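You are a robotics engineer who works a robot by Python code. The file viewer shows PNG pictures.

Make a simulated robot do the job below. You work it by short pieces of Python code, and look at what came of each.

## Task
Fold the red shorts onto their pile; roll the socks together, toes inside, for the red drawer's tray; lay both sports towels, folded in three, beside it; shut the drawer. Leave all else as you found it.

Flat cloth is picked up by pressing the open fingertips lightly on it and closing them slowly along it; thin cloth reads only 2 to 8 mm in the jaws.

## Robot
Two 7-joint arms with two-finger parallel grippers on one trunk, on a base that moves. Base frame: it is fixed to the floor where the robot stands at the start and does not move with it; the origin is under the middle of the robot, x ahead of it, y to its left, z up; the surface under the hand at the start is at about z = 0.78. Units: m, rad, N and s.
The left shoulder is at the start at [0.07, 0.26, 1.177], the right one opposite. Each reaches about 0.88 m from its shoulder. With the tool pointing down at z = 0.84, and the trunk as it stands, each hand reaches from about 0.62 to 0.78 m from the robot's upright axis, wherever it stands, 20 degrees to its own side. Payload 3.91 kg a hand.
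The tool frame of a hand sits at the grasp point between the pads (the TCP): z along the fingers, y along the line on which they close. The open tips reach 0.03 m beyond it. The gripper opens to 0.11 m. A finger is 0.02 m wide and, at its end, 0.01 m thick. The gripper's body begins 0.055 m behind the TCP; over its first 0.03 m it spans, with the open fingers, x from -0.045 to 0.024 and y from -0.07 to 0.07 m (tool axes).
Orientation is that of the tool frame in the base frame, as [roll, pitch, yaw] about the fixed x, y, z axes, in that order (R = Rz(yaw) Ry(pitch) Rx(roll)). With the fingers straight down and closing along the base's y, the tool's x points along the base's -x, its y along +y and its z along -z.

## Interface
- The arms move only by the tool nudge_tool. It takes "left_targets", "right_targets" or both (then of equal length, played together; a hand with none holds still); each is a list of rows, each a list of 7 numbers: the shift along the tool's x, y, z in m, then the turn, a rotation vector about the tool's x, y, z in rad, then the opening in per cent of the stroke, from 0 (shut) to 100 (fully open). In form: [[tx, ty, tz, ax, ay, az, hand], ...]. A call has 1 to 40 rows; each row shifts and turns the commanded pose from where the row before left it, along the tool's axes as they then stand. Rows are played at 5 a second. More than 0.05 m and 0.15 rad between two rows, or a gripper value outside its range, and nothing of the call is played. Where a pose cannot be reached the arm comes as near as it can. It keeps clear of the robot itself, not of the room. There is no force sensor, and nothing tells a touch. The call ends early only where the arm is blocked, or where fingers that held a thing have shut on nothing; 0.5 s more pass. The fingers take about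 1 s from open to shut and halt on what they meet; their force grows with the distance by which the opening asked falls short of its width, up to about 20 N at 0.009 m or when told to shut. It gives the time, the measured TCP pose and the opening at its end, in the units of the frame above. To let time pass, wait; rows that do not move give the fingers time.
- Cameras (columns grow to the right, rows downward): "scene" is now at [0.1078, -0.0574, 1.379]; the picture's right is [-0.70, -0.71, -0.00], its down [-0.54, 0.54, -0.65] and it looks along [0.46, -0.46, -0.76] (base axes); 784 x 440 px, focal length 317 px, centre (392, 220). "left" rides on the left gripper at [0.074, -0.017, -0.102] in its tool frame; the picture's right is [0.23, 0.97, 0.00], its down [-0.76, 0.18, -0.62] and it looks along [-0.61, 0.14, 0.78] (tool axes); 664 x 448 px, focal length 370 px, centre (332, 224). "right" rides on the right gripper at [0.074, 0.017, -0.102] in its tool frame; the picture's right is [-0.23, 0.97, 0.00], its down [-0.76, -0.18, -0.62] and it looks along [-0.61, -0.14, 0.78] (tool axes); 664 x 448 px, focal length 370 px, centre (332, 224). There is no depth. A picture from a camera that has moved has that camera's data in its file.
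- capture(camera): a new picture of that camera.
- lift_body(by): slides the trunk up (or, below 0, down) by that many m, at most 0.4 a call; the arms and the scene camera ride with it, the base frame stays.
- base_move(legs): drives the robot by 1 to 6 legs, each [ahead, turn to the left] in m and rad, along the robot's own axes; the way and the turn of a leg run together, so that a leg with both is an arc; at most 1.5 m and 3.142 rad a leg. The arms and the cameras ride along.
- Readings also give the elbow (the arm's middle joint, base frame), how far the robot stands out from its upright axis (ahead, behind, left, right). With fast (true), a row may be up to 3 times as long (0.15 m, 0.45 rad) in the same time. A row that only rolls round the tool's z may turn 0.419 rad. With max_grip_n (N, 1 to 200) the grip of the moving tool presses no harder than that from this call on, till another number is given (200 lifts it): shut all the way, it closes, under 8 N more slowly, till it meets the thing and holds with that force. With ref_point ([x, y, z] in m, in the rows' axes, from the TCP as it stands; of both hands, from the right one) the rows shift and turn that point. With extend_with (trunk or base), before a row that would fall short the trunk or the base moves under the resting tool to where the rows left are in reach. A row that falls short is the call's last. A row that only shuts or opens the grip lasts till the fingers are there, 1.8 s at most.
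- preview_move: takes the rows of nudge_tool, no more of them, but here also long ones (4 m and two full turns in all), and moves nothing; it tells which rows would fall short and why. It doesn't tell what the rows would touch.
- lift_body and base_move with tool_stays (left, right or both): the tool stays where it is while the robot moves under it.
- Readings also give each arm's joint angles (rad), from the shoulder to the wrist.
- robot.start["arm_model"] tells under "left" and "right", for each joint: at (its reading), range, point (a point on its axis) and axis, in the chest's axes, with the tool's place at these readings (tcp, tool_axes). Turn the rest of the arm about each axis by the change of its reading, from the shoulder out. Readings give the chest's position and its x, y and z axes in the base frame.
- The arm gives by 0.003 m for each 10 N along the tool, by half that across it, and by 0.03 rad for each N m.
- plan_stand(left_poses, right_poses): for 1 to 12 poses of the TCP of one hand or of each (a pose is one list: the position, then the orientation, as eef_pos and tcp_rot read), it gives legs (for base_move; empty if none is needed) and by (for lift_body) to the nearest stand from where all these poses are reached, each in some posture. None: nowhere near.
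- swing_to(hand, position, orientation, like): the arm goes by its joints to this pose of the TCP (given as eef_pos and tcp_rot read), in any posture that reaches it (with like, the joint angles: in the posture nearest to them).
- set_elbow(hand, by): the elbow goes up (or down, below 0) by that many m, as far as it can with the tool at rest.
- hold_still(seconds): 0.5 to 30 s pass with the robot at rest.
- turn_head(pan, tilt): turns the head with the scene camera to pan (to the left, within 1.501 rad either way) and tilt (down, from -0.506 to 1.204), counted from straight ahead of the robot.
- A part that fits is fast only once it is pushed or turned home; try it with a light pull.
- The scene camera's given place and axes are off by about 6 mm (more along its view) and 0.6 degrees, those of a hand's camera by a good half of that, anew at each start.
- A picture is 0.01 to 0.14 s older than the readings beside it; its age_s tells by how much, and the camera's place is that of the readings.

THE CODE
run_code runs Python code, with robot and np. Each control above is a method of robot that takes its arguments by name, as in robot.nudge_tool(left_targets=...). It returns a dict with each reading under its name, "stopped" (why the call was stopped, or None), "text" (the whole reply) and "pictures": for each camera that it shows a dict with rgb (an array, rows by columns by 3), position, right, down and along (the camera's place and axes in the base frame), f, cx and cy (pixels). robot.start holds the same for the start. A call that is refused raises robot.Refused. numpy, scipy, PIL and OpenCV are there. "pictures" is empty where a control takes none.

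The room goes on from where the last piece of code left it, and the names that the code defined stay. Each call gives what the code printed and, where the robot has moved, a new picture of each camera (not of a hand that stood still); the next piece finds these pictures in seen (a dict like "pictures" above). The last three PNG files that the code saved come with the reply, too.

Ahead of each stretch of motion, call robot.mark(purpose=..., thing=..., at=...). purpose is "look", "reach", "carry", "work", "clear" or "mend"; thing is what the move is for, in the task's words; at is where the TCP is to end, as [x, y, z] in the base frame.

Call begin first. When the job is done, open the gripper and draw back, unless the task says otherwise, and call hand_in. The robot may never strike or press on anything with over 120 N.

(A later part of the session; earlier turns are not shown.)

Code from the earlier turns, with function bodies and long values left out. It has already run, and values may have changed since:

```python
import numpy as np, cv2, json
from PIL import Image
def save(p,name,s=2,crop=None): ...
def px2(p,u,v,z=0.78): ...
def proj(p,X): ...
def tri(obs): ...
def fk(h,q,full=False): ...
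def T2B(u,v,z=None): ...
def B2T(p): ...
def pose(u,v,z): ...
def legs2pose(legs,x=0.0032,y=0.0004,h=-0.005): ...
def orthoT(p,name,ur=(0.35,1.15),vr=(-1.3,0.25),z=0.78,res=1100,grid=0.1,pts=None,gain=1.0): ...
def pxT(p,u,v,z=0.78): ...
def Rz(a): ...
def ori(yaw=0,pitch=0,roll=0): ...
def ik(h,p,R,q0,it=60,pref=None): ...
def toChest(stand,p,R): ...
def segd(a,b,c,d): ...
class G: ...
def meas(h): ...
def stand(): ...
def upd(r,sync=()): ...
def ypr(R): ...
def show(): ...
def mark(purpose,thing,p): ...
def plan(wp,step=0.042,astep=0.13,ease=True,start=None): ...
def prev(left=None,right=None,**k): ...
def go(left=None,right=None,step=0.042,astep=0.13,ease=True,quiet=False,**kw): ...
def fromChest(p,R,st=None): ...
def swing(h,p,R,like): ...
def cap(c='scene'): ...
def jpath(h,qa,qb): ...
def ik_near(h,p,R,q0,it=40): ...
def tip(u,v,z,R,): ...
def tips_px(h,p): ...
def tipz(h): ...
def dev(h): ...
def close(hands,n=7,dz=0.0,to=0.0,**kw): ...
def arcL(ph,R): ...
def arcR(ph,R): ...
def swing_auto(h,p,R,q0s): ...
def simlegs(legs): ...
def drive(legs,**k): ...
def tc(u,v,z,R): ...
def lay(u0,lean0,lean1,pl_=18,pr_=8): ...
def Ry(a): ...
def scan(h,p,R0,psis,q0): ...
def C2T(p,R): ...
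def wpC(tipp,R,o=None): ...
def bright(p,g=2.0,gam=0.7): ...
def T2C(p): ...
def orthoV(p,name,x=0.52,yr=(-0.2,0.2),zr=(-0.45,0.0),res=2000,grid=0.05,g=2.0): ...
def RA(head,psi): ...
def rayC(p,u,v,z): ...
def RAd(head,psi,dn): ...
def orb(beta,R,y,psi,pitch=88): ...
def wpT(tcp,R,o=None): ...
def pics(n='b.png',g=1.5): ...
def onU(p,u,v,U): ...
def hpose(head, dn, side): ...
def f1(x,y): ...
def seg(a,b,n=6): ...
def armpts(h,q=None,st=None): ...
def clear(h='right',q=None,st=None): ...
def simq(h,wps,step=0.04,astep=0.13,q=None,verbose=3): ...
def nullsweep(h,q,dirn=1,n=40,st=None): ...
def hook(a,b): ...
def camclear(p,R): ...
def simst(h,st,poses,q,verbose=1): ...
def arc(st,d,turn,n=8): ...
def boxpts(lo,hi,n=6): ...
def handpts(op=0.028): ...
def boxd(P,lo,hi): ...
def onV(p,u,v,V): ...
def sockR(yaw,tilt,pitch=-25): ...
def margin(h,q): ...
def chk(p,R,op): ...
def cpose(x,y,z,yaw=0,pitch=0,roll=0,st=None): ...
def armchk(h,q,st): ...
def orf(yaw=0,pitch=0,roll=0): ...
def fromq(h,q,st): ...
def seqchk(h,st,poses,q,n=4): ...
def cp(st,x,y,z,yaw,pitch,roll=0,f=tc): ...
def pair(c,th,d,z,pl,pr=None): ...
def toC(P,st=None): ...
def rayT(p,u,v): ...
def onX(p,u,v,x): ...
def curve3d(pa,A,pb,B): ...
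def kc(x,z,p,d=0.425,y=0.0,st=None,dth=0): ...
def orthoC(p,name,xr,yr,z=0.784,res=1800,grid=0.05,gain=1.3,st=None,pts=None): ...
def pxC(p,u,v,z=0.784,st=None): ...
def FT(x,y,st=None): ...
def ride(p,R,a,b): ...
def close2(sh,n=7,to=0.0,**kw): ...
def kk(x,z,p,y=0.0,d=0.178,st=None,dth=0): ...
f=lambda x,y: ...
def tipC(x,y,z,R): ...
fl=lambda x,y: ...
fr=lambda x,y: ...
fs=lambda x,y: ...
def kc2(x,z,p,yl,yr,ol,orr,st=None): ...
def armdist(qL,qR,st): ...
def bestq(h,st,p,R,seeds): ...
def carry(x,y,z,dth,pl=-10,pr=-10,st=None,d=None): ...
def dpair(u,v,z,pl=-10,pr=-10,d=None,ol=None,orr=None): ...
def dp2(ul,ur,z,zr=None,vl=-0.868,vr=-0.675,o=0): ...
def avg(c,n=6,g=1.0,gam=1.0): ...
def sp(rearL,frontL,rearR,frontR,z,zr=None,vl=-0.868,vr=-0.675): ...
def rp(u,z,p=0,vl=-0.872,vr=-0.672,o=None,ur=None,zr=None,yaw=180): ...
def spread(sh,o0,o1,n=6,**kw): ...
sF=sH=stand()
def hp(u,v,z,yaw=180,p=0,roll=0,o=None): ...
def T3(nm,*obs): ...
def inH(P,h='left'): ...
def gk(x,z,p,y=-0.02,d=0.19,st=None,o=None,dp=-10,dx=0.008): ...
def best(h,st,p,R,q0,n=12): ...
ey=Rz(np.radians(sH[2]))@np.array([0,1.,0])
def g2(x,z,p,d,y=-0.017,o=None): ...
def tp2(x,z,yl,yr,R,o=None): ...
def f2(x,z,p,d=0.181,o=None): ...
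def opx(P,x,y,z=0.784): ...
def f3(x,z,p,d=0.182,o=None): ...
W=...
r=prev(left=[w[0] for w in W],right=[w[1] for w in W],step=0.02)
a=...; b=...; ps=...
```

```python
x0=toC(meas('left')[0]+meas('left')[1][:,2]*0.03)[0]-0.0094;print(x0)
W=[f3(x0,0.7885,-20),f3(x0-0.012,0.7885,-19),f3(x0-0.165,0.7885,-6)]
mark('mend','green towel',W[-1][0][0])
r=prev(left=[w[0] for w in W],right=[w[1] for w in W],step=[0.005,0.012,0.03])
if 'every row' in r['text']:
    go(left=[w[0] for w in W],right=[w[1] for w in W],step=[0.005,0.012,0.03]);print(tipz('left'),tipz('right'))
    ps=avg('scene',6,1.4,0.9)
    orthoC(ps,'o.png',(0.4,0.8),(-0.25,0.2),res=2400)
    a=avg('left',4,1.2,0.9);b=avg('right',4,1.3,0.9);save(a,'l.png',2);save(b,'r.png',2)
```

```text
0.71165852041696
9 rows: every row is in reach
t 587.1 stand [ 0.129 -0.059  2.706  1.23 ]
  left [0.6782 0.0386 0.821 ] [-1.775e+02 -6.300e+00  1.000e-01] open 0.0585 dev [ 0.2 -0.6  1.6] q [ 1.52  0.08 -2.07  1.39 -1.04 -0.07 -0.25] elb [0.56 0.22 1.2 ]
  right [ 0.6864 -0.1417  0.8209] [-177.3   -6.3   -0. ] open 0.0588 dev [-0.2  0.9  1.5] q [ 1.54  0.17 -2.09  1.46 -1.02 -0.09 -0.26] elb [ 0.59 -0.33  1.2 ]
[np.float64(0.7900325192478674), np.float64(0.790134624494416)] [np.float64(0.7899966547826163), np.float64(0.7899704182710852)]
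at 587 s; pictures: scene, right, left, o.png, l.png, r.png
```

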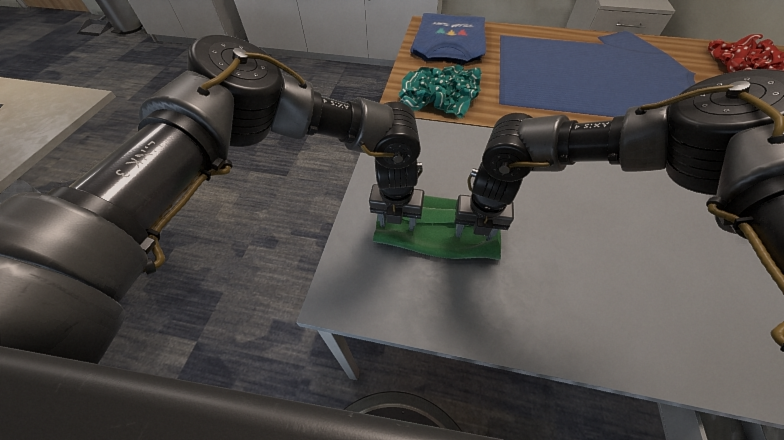

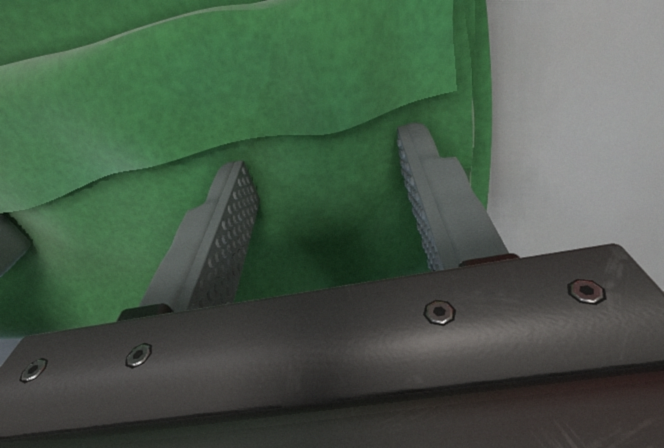

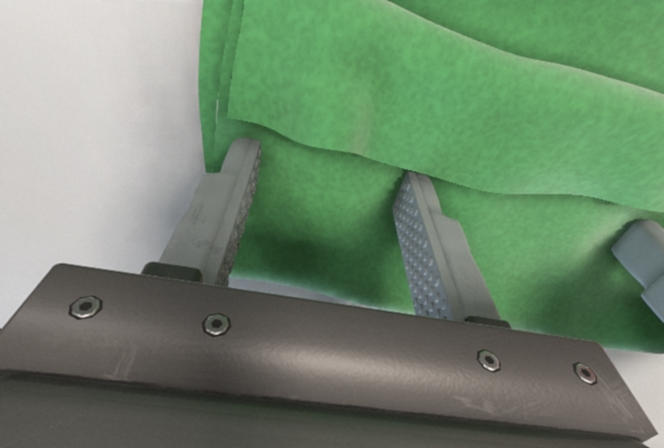

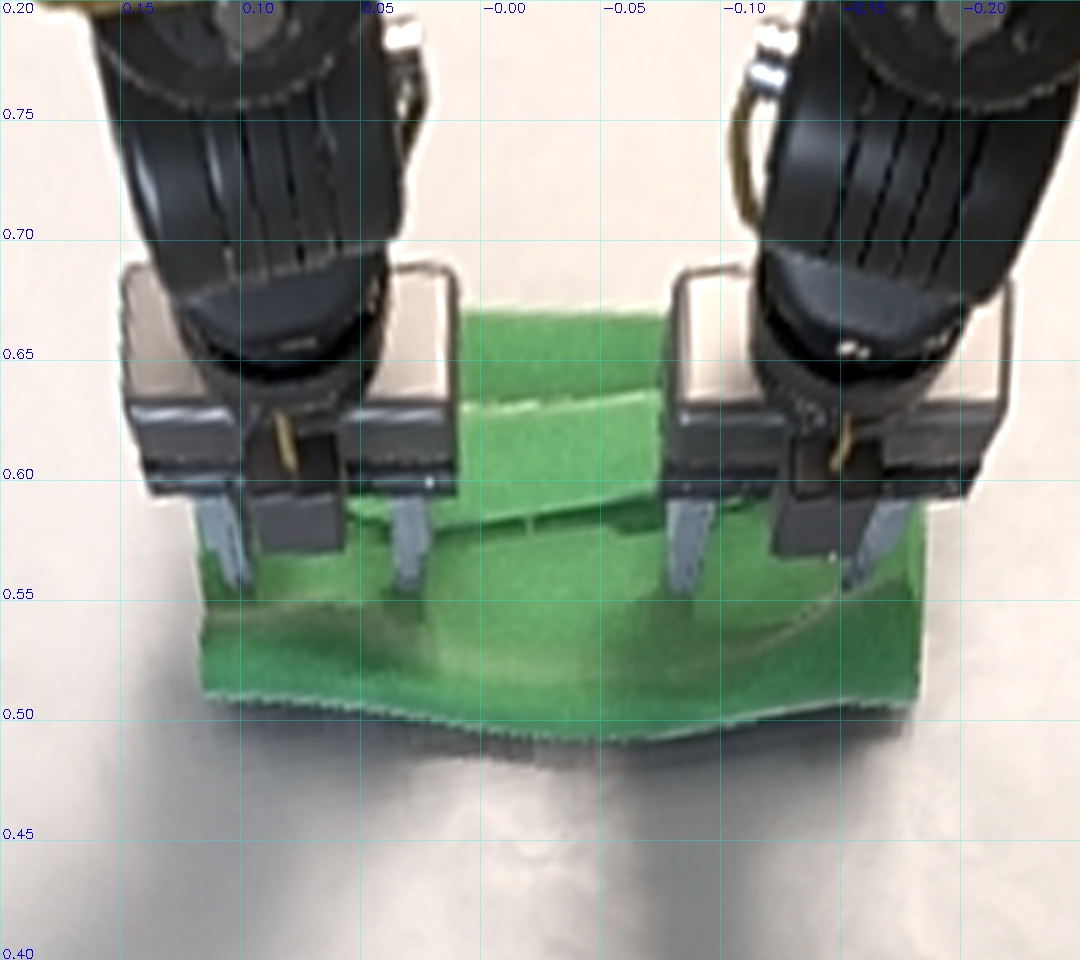

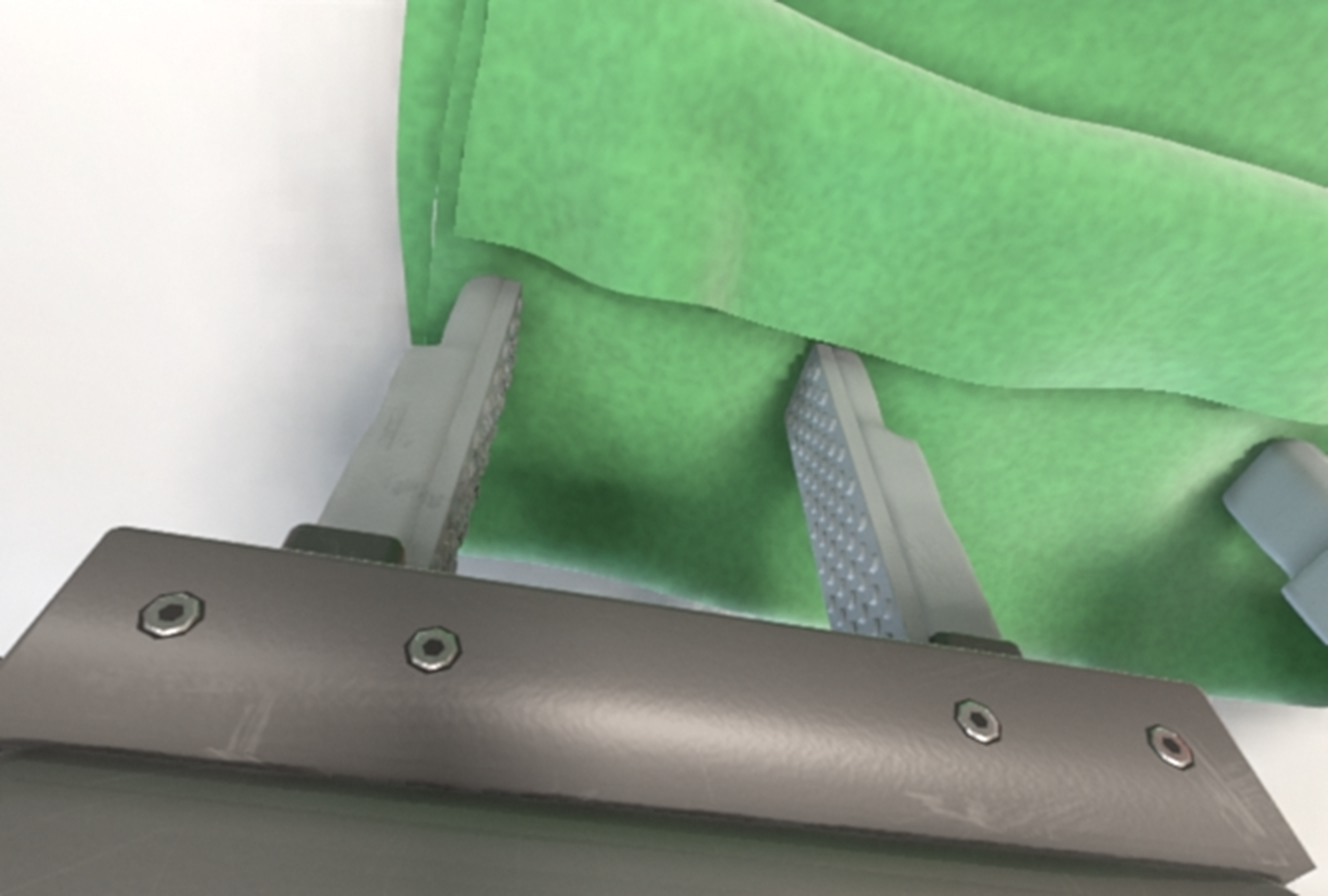

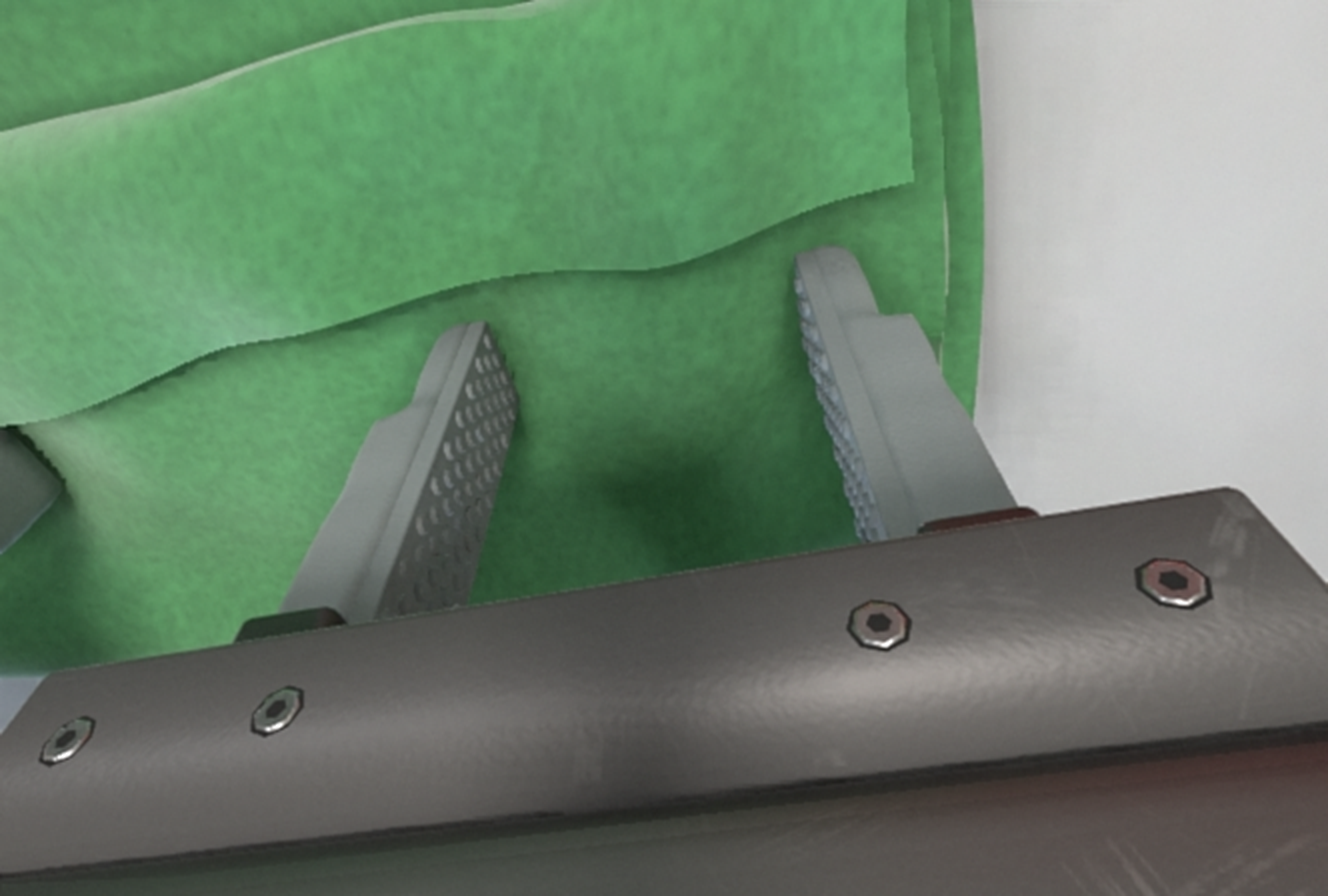

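```python
def fing(h):
    p,R=G.cmd[h];o=G.op[h]*0.0011
    return [toC(p+R@np.array([0,s*(o/2+0.005),0.03])) for s in (-1,1)]
print(np.round(fing('left'),4),np.round(fing('right'),4))
pinL=max(fing('left'),key=lambda q:q[1]);pinR=min(fing('right'),key=lambda q:q[1])
def piv(h,dx,dy,dz,zp=0.7888):
    s=1 if h=='left' else -1;pin=pinL if s>0 else pinR
    A=np.array([*FT(pin[0],pin[1]),zp]);B=np.array([*FT(pin[0]+dx,pin[1]-s*dy),zp+dz])
    d=np.linalg.norm(B-A);e=(B-A)/d
    ang=np.degrees(np.arctan2(dx,dy))*s;R0=ori(sH[2]+180+ang,0)
    y=e if e@R0[:,1]>0 else -e;x=R0[:,0]-(R0[:,0]@y)*y;x/=np.linalg.norm(x);R=np.column_stack([x,y,np.cross(x,y)])
    return ((A+B)/2-R[:,2]*0.03,R,(d-0.01)/0.0011)
S=[(0.008,0.069,0.004),(0.03,0.068,0.0055),(0.055,0.062,0.006)]
WL=[piv('left',*s) for s in S];WR=[piv('right',*s) for s in S]
print([ (ypr(w[1]),round(w[2])) for w in WL+WR])
mark('work','green towel',WL[-1][0])
r=prev(left=WL,right=WR,step=0.01,astep=0.1)
if 'every row' in r['text']:
    go(left=WL,right=WR,step=0.01,astep=0.1);print(tipz('left'),tipz('right'))
    ps=avg('scene',6,1.4,0.9)
    orthoC(ps,'o.png',(0.4,0.8),(-0.25,0.2),res=2400)
    a=avg('left',4,1.2,0.9);b=avg('right',4,1.3,0.9);save(a,'l.png',2);save(b,'r.png',2)
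```

```text
[[0.5566 0.1072 0.7895]
 [0.5566 0.0378 0.7895]] [[ 0.5566 -0.0748  0.7895]
 [ 0.5566 -0.1442  0.7895]]
[(array([-170.7,   -0. ,    3.3]), 54), (array([-153.5,   -0. ,    4.2]), 59), (array([-135.7,   -0. ,    4.1]), 66), (array([176.1,  -0. ,  -3.3]), 54), (array([158.9,  -0. ,  -4.2]), 59), (array([141.1,  -0. ,  -4.1]), 66)]
9 rows: every row is in reach
t 589.5 stand [ 0.129 -0.059  2.706  1.229]
  left [0.706  0.0455 0.8225] [-135.9    0.2    4.1] open 0.072 dev [-0.9 -0.5  0.8] q [ 1.44  0.11 -1.9   1.18 -1.14 -0.01  0.25] elb [0.56 0.23 1.17]
  right [ 0.7154 -0.1462  0.8226] [141.2   0.3  -4. ] open 0.0732 dev [-0.5  0.3  0.9] q [ 1.47  0.19 -1.95  1.26 -1.09  0.01  0.26] elb [ 0.59 -0.34  1.18]
[np.float64(0.7897473826626473), np.float64(0.7953267958960297)] [np.float64(0.7953766027375906), np.float64(0.7898693813545987)]
at 590 s; pictures: scene, right, left, o.png, l.png, r.png
```

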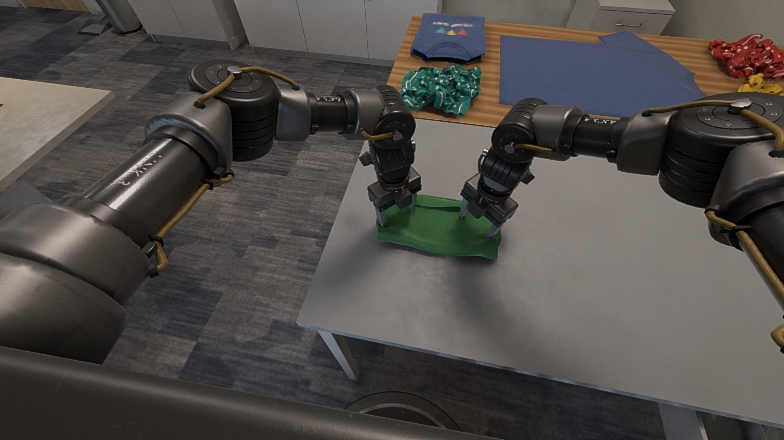

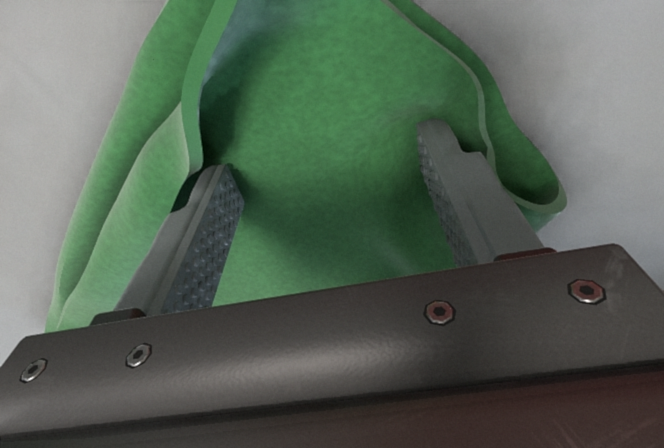

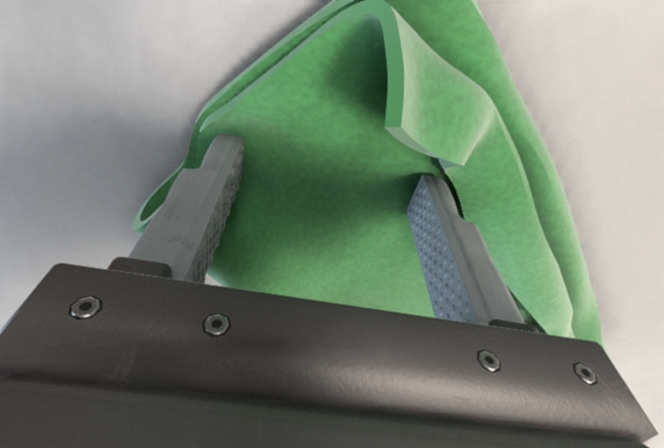

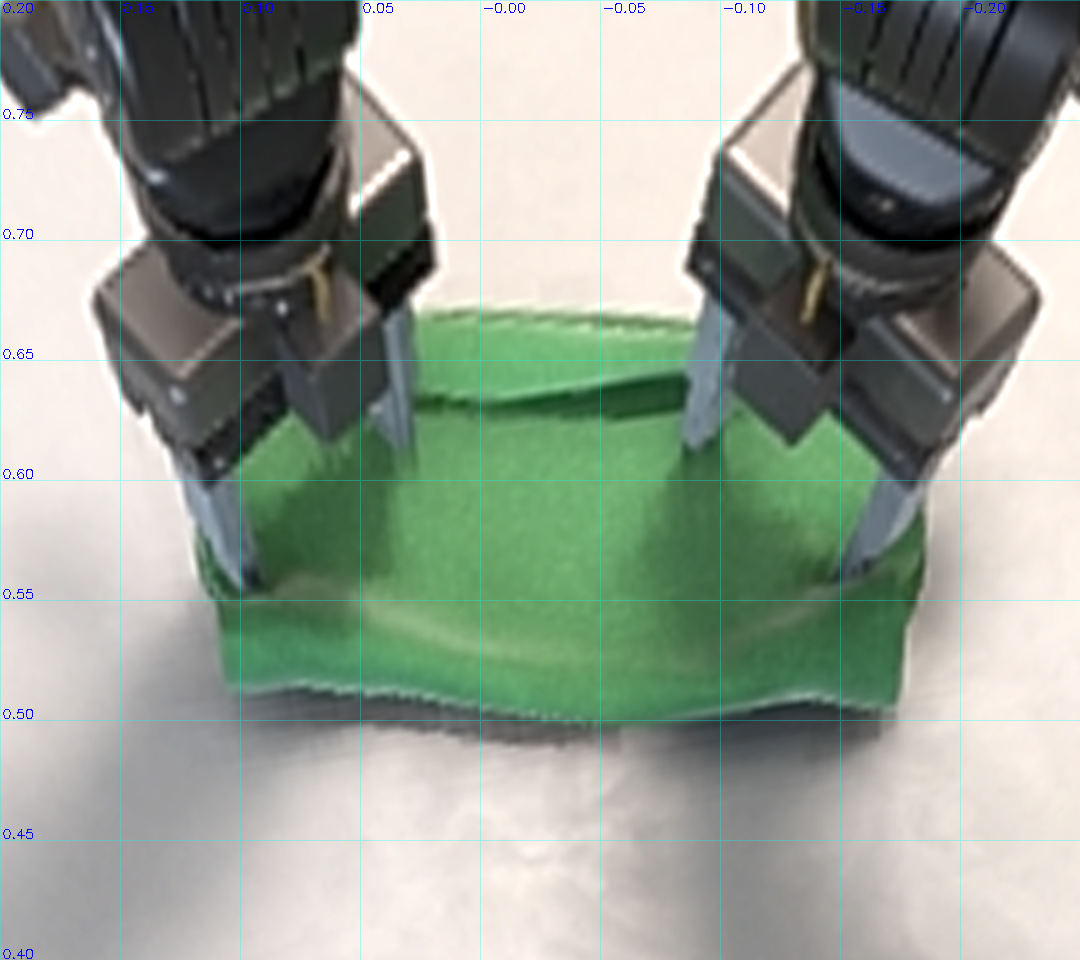

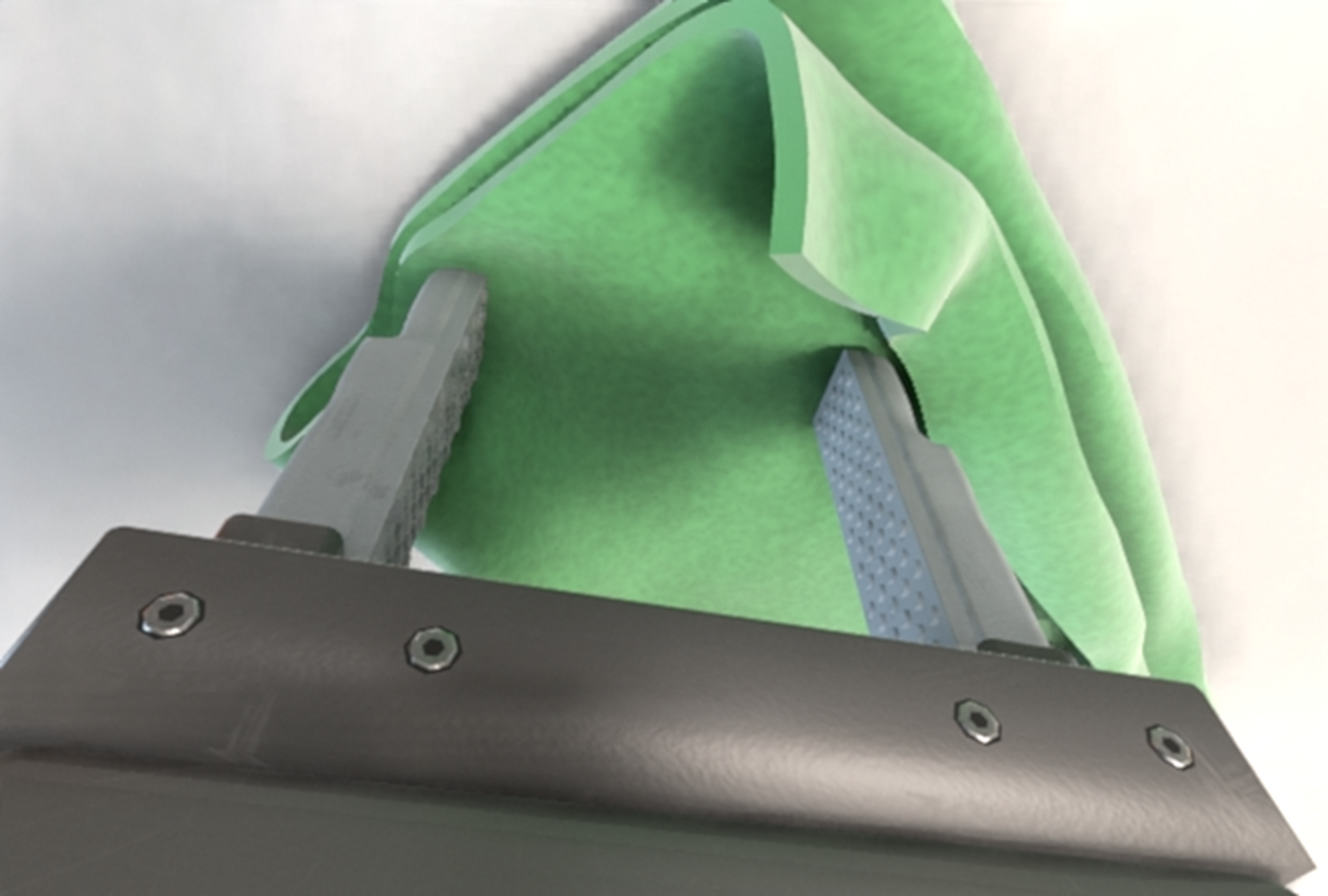

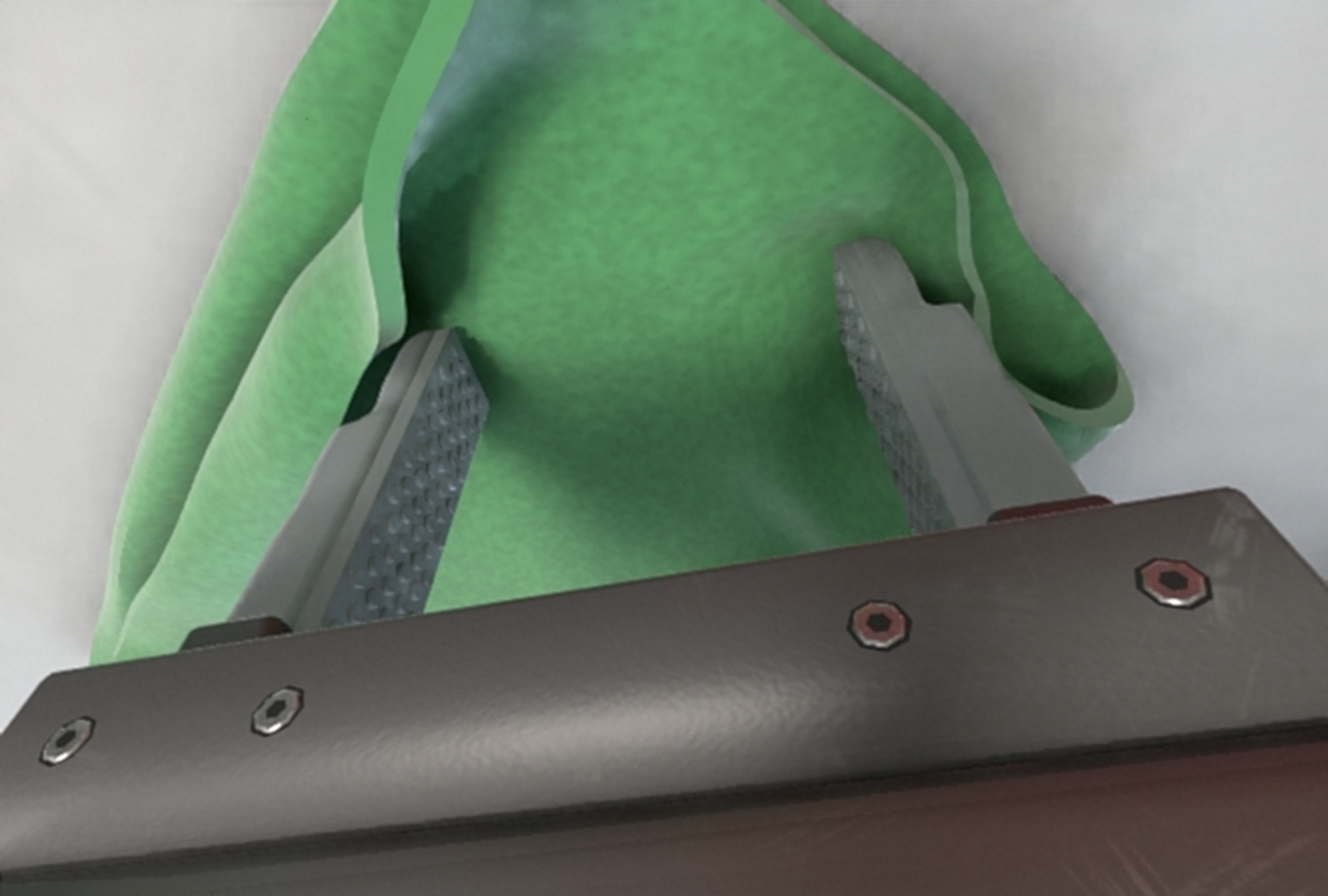

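```python
S=[(0.08,0.053,0.0065),(0.10,0.043,0.0075),(0.112,0.036,0.008)]
WL=[piv('left',*s) for s in S];WR=[piv('right',*s) for s in S]
print([ (ypr(w[1]),round(w[2])) for w in WL+WR])
r=prev(left=WL,right=WR,step=0.01,astep=0.1)
if 'every row' in r['text']:
    go(left=WL,right=WR,step=0.01,astep=0.1);print(tipz('left'),tipz('right'))
    ps=avg('scene',6,1.4,0.9)
    orthoC(ps,'o.png',(0.4,0.8),(-0.25,0.2),res=2400)
    a=avg('left',4,1.2,0.9);b=avg('right',4,1.3,0.9);save(a,'l.png',2);save(b,'r.png',2)
```

```text
[(array([-120.8,   -0. ,    3.9]), 78), (array([-110.6,   -0. ,    3.9]), 90), (array([-105.1,   -0. ,    3.9]), 98), (array([126.2,  -0. ,  -3.9]), 78), (array([116. ,  -0. ,  -3.9]), 90), (array([110.5,  -0. ,  -3.9]), 98)]
7 rows: every row is in reach
t 591.7 stand [ 0.129 -0.059  2.706  1.229]
  left [0.7326 0.0584 0.8238] [-1.054e+02 -1.000e-01  3.500e+00] open 0.1077 dev [-1.7 -0.9  1.1] q [ 1.4   0.07 -1.81  1.   -1.22 -0.04  0.62] elb [0.56 0.22 1.16]
  right [ 0.7429 -0.1566  0.8237] [110.6  -0.   -3.5] open 0.1077 dev [-1.6  0.6  1. ] q [ 1.43  0.17 -1.86  1.1  -1.18 -0.02  0.65] elb [ 0.59 -0.33  1.17]
[np.float64(0.7903925370896165), np.float64(0.797277693111761)] [np.float64(0.7972562156730362), np.float64(0.7902575580012551)]
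at 592 s; pictures: scene, right, left, o.png, l.png, r.png
```

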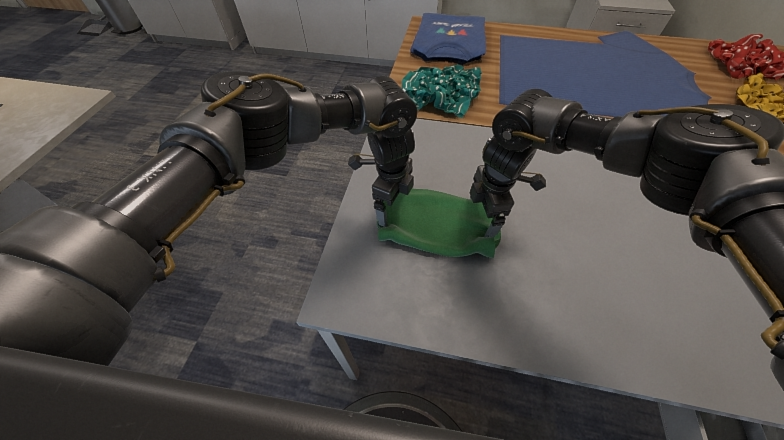

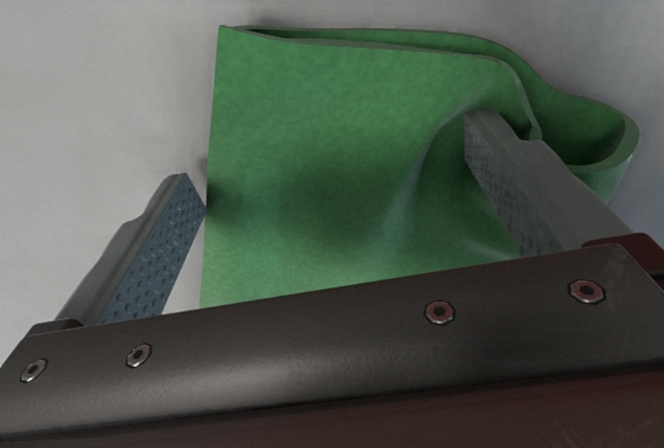

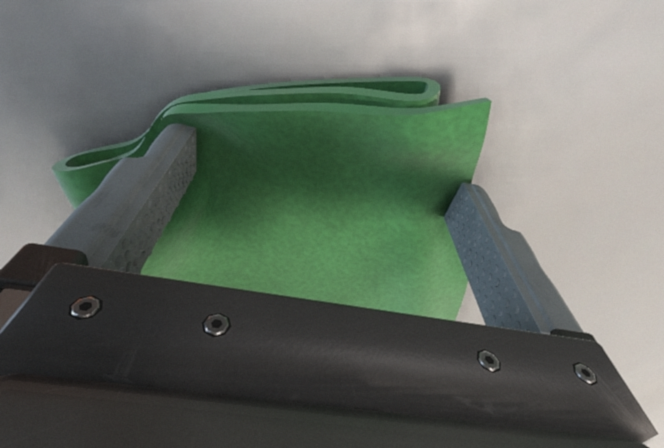

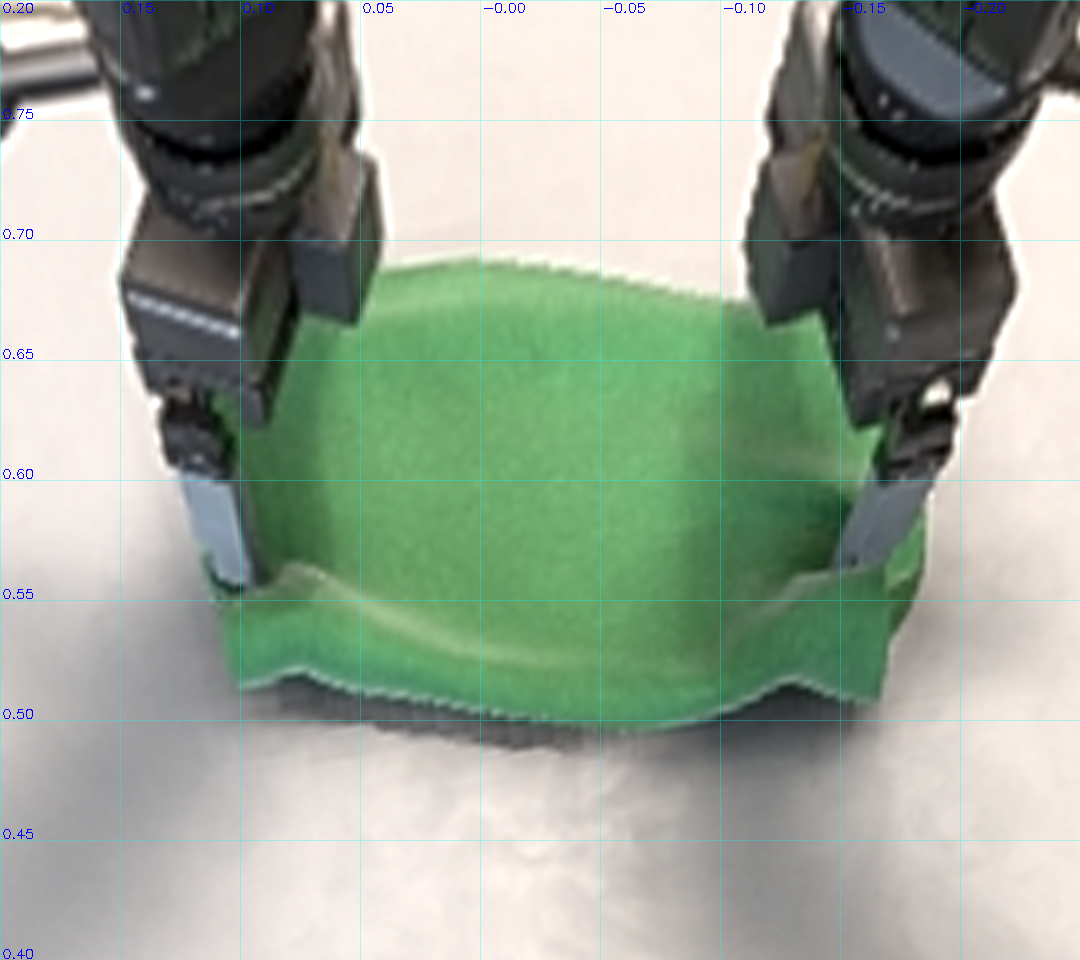

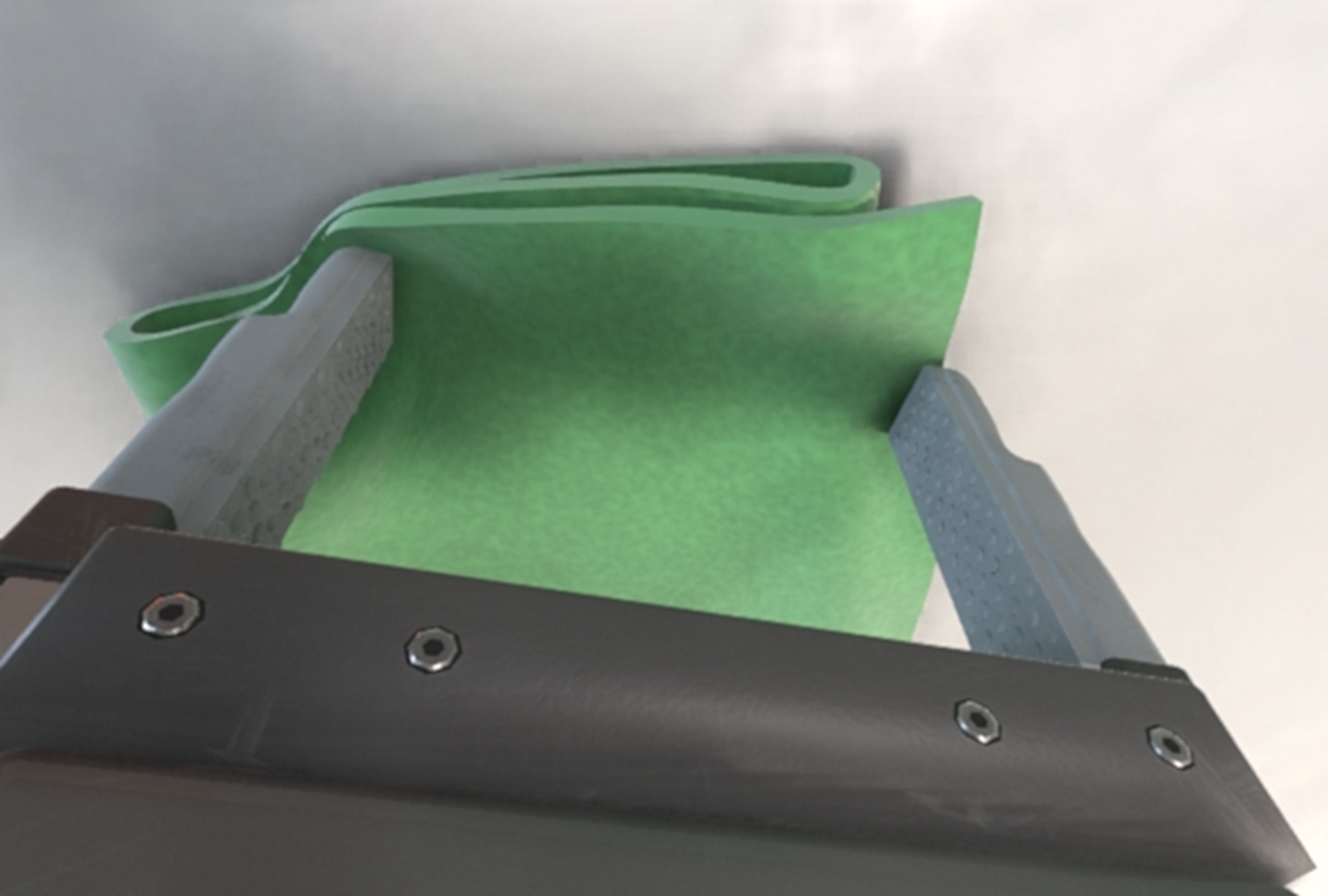

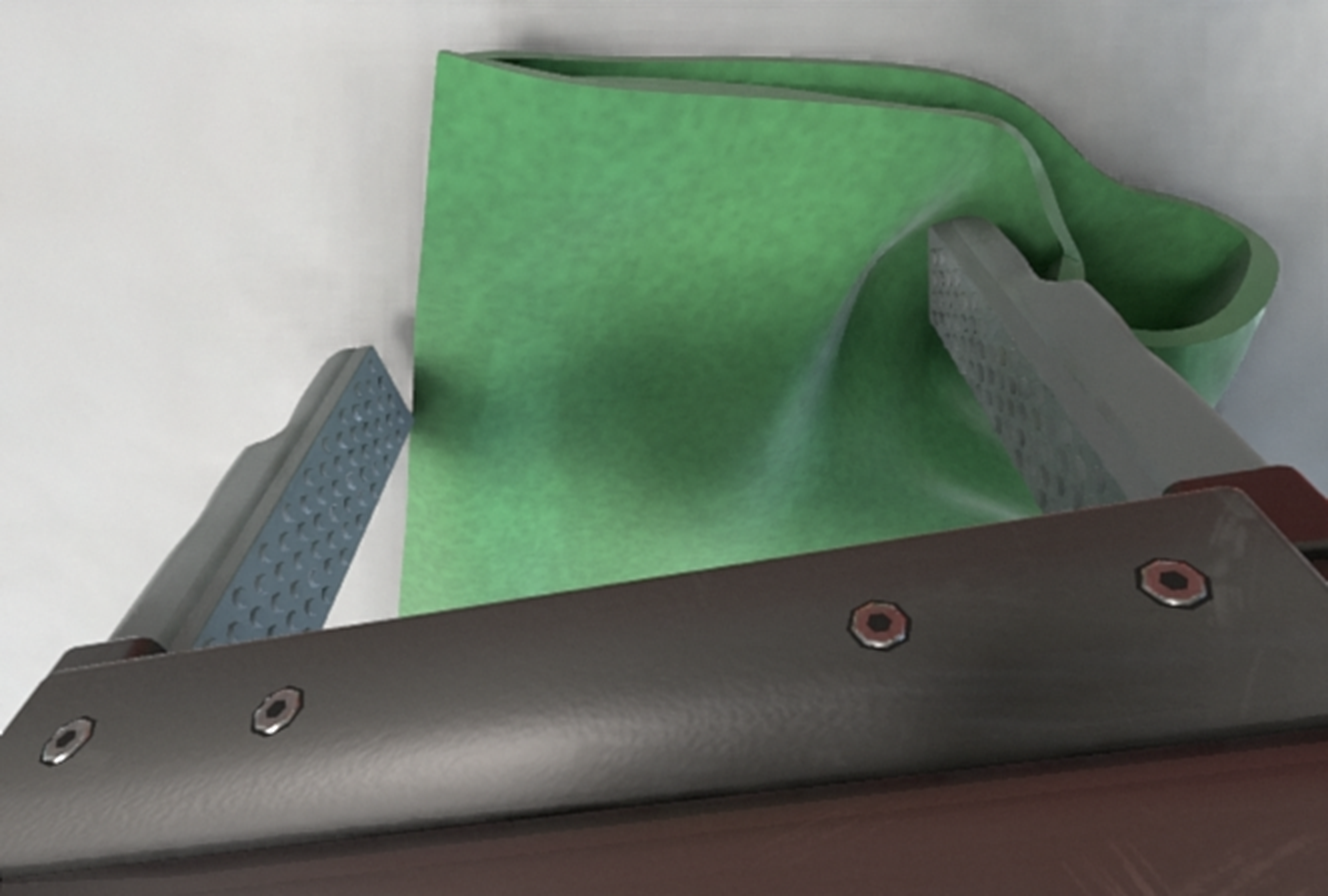

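```python
for nm,P,x,y,z in (('L F1',a,880,185,0.787),('L flap',a,980,200,0.798),('L F2',a,105,335,0.79),('R flap',b,440,52,0.795),('R F1',b,470,54,0.787),('R F2',b,1278,270,0.79)):
    print(nm,toC(pxT(P,x/2,y/2,z)).round(3))
pl0,Rl0=G.cmd['left'];pr0,Rr0=G.cmd['right'];up=np.array([0,0,0.028])
W=[((pl0+up,Rl0,90),(pr0+up,Rr0,90)),g2(0.632,0.828,-3,0.212,y=-0.018,o=52)]
mark('reach','green towel',W[-1][0][0])
r=prev(left=[w[0] for w in W],right=[w[1] for w in W],step=0.03)
if 'every row' in r['text']:
    go(left=[w[0] for w in W],right=[w[1] for w in W],step=0.03)
    ps=avg('scene',6,1.4,0.9)
    orthoC(ps,'o.png',(0.4,0.8),(-0.25,0.2),res=2400)
    a=avg('left',4,1.2,0.9);b=avg('right',4,1.3,0.9)
    A=orthoC(a,None,(0.52,0.72),(-0.02,0.16),z=0.792,res=3500,grid=0.02,gain=1);B=orthoC(b,None,(0.52,0.72),(-0.20,-0.02),z=0.792,res=3500,grid=0.02,gain=1)
    Image.fromarray(np.hstack([A[:min(len(A),len(B))],B[:min(len(A),len(B))]])).save('h.png')
```

```text
L F1 [0.654 0.111 0.787]
L flap [0.669 0.111 0.798]
L F2 [0.5   0.099 0.79 ]
R flap [ 0.651 -0.173  0.795]
R F1 [ 0.648 -0.172  0.787]
R F2 [ 0.497 -0.15   0.79 ]
12 rows: every row is in reach
t 594.7 stand [ 0.129 -0.059  2.706  1.23 ]
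  left [0.7538 0.0576 0.8577] [-177.4   -2.8   -0. ] open 0.0588 dev [-0.3 -0.8 -0.3] q [ 1.57 -0.01 -2.12  0.98 -1.08  0.25 -0.51] elb [0.56 0.19 1.21]
  right [ 0.7633 -0.1533  0.8578] [-1.772e+02 -3.000e+00 -1.000e-01] open 0.0588 dev [-0.7  0.1 -0.2] q [ 1.59  0.08 -2.14  1.09 -1.04  0.23 -0.49] elb [ 0.59 -0.3   1.22]
at 595 s; pictures: scene, right, left, o.png, h.png
```

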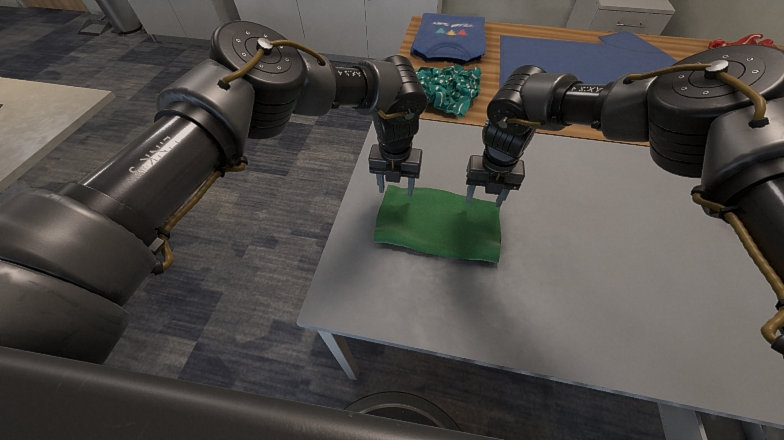

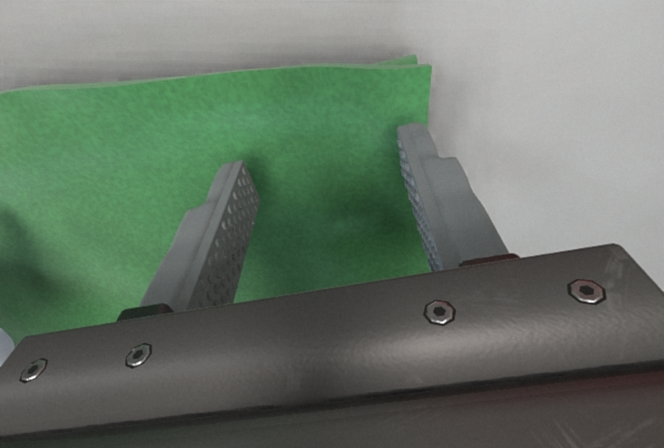

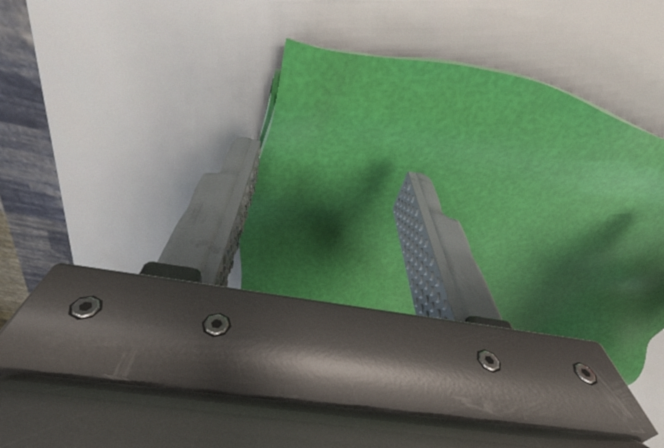

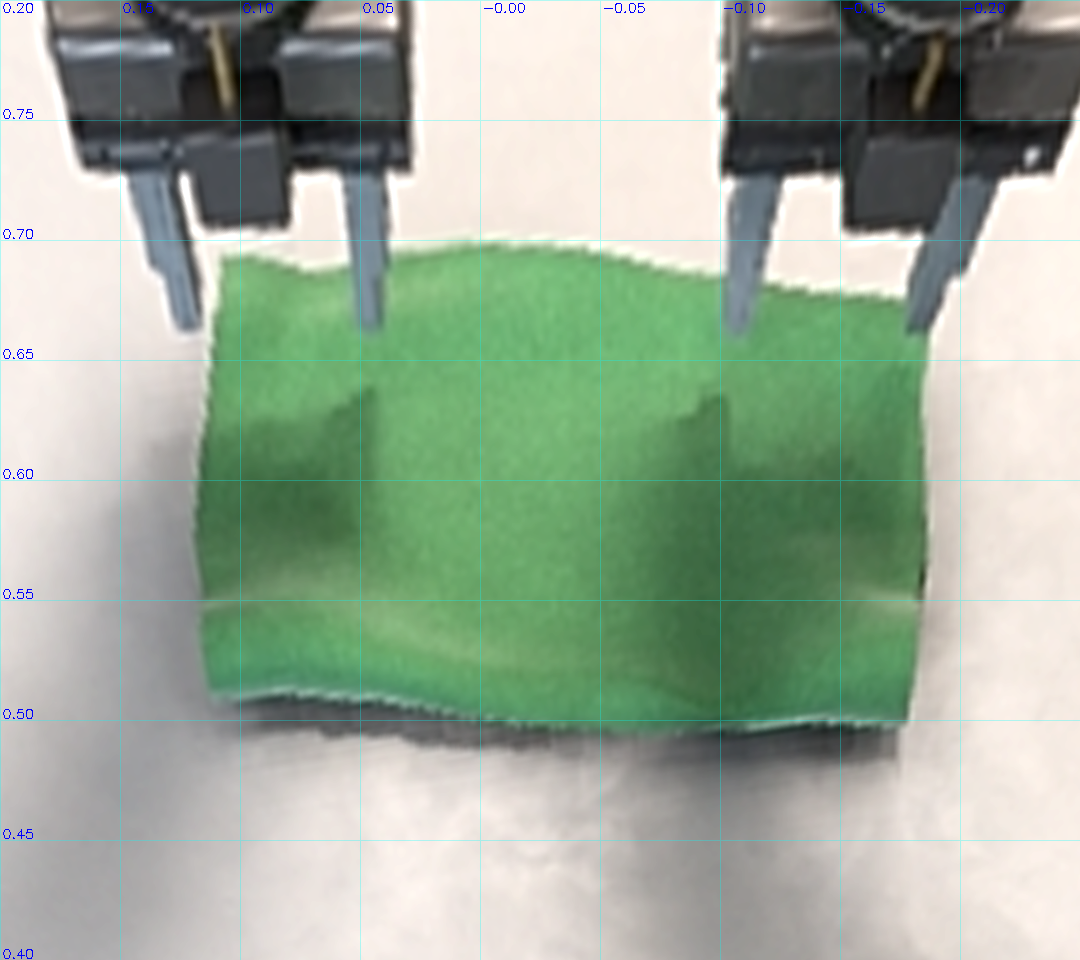

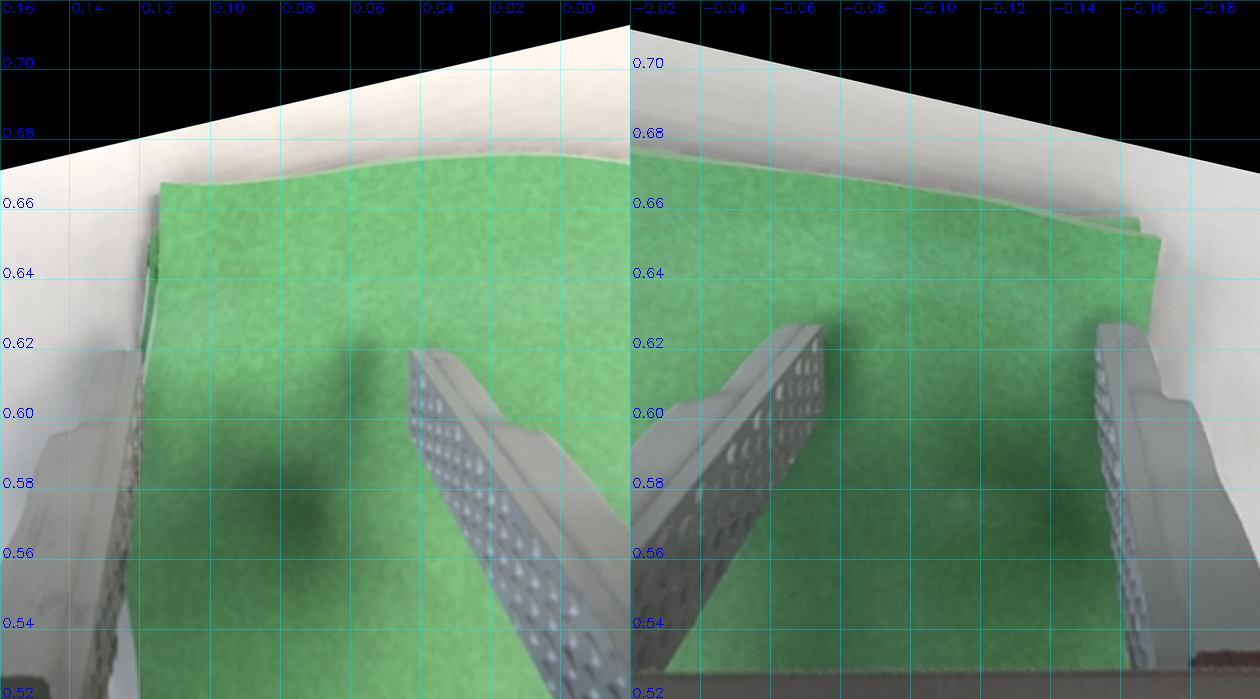

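```python
W=[g2(0.638,0.803,-3,0.205,y=-0.027,o=52),g2(0.638,0.7888,-3,0.205,y=-0.027,o=52)]
mark('reach','green towel',W[-1][0][0])
r=prev(left=[w[0] for w in W],right=[w[1] for w in W],step=0.012)
if 'every row' in r['text']:
    go(left=[w[0] for w in W],right=[w[1] for w in W],step=0.012);print(tipz('left'),tipz('right'))
    if min(dev('left')[2],dev('right')[2])>0.9:
        close2({'left':-ey*0.0165,'right':ey*0.0165},n=7,max_grip_n=12)
    a=avg('left',4,1.2,0.9);b=avg('right',4,1.3,0.9);save(a,'l.png',2);save(b,'r.png',2)
```

```text
5 rows: every row is in reach
t 596.9 stand [ 0.129 -0.059  2.706  1.23 ]
  left [0.7606 0.0452 0.8209] [-177.3   -3.    -0. ] open 0.0564 dev [-0.1 -1.   2.1] q [ 1.48 -0.1  -2.17  0.8  -1.03  0.29 -0.56] elb [0.56 0.16 1.18]
  right [ 0.7697 -0.1575  0.8209] [-177.2   -3.3   -0.2] open 0.0564 dev [-0.6  1.   2.1] q [ 1.52  0.05 -2.17  0.97 -0.99  0.23 -0.55] elb [ 0.59 -0.29  1.19]
[np.float64(0.7904334796905605), np.float64(0.7904080956332211)] [np.float64(0.790482866336987), np.float64(0.7902590622021605)]
closed [('left', 0.0177, array([-0.6, -2.2,  2.3])), ('right', 0.0177, array([-0.7,  2.5,  2.4]))]
at 599 s; pictures: scene, right, left, l.png, r.png
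```

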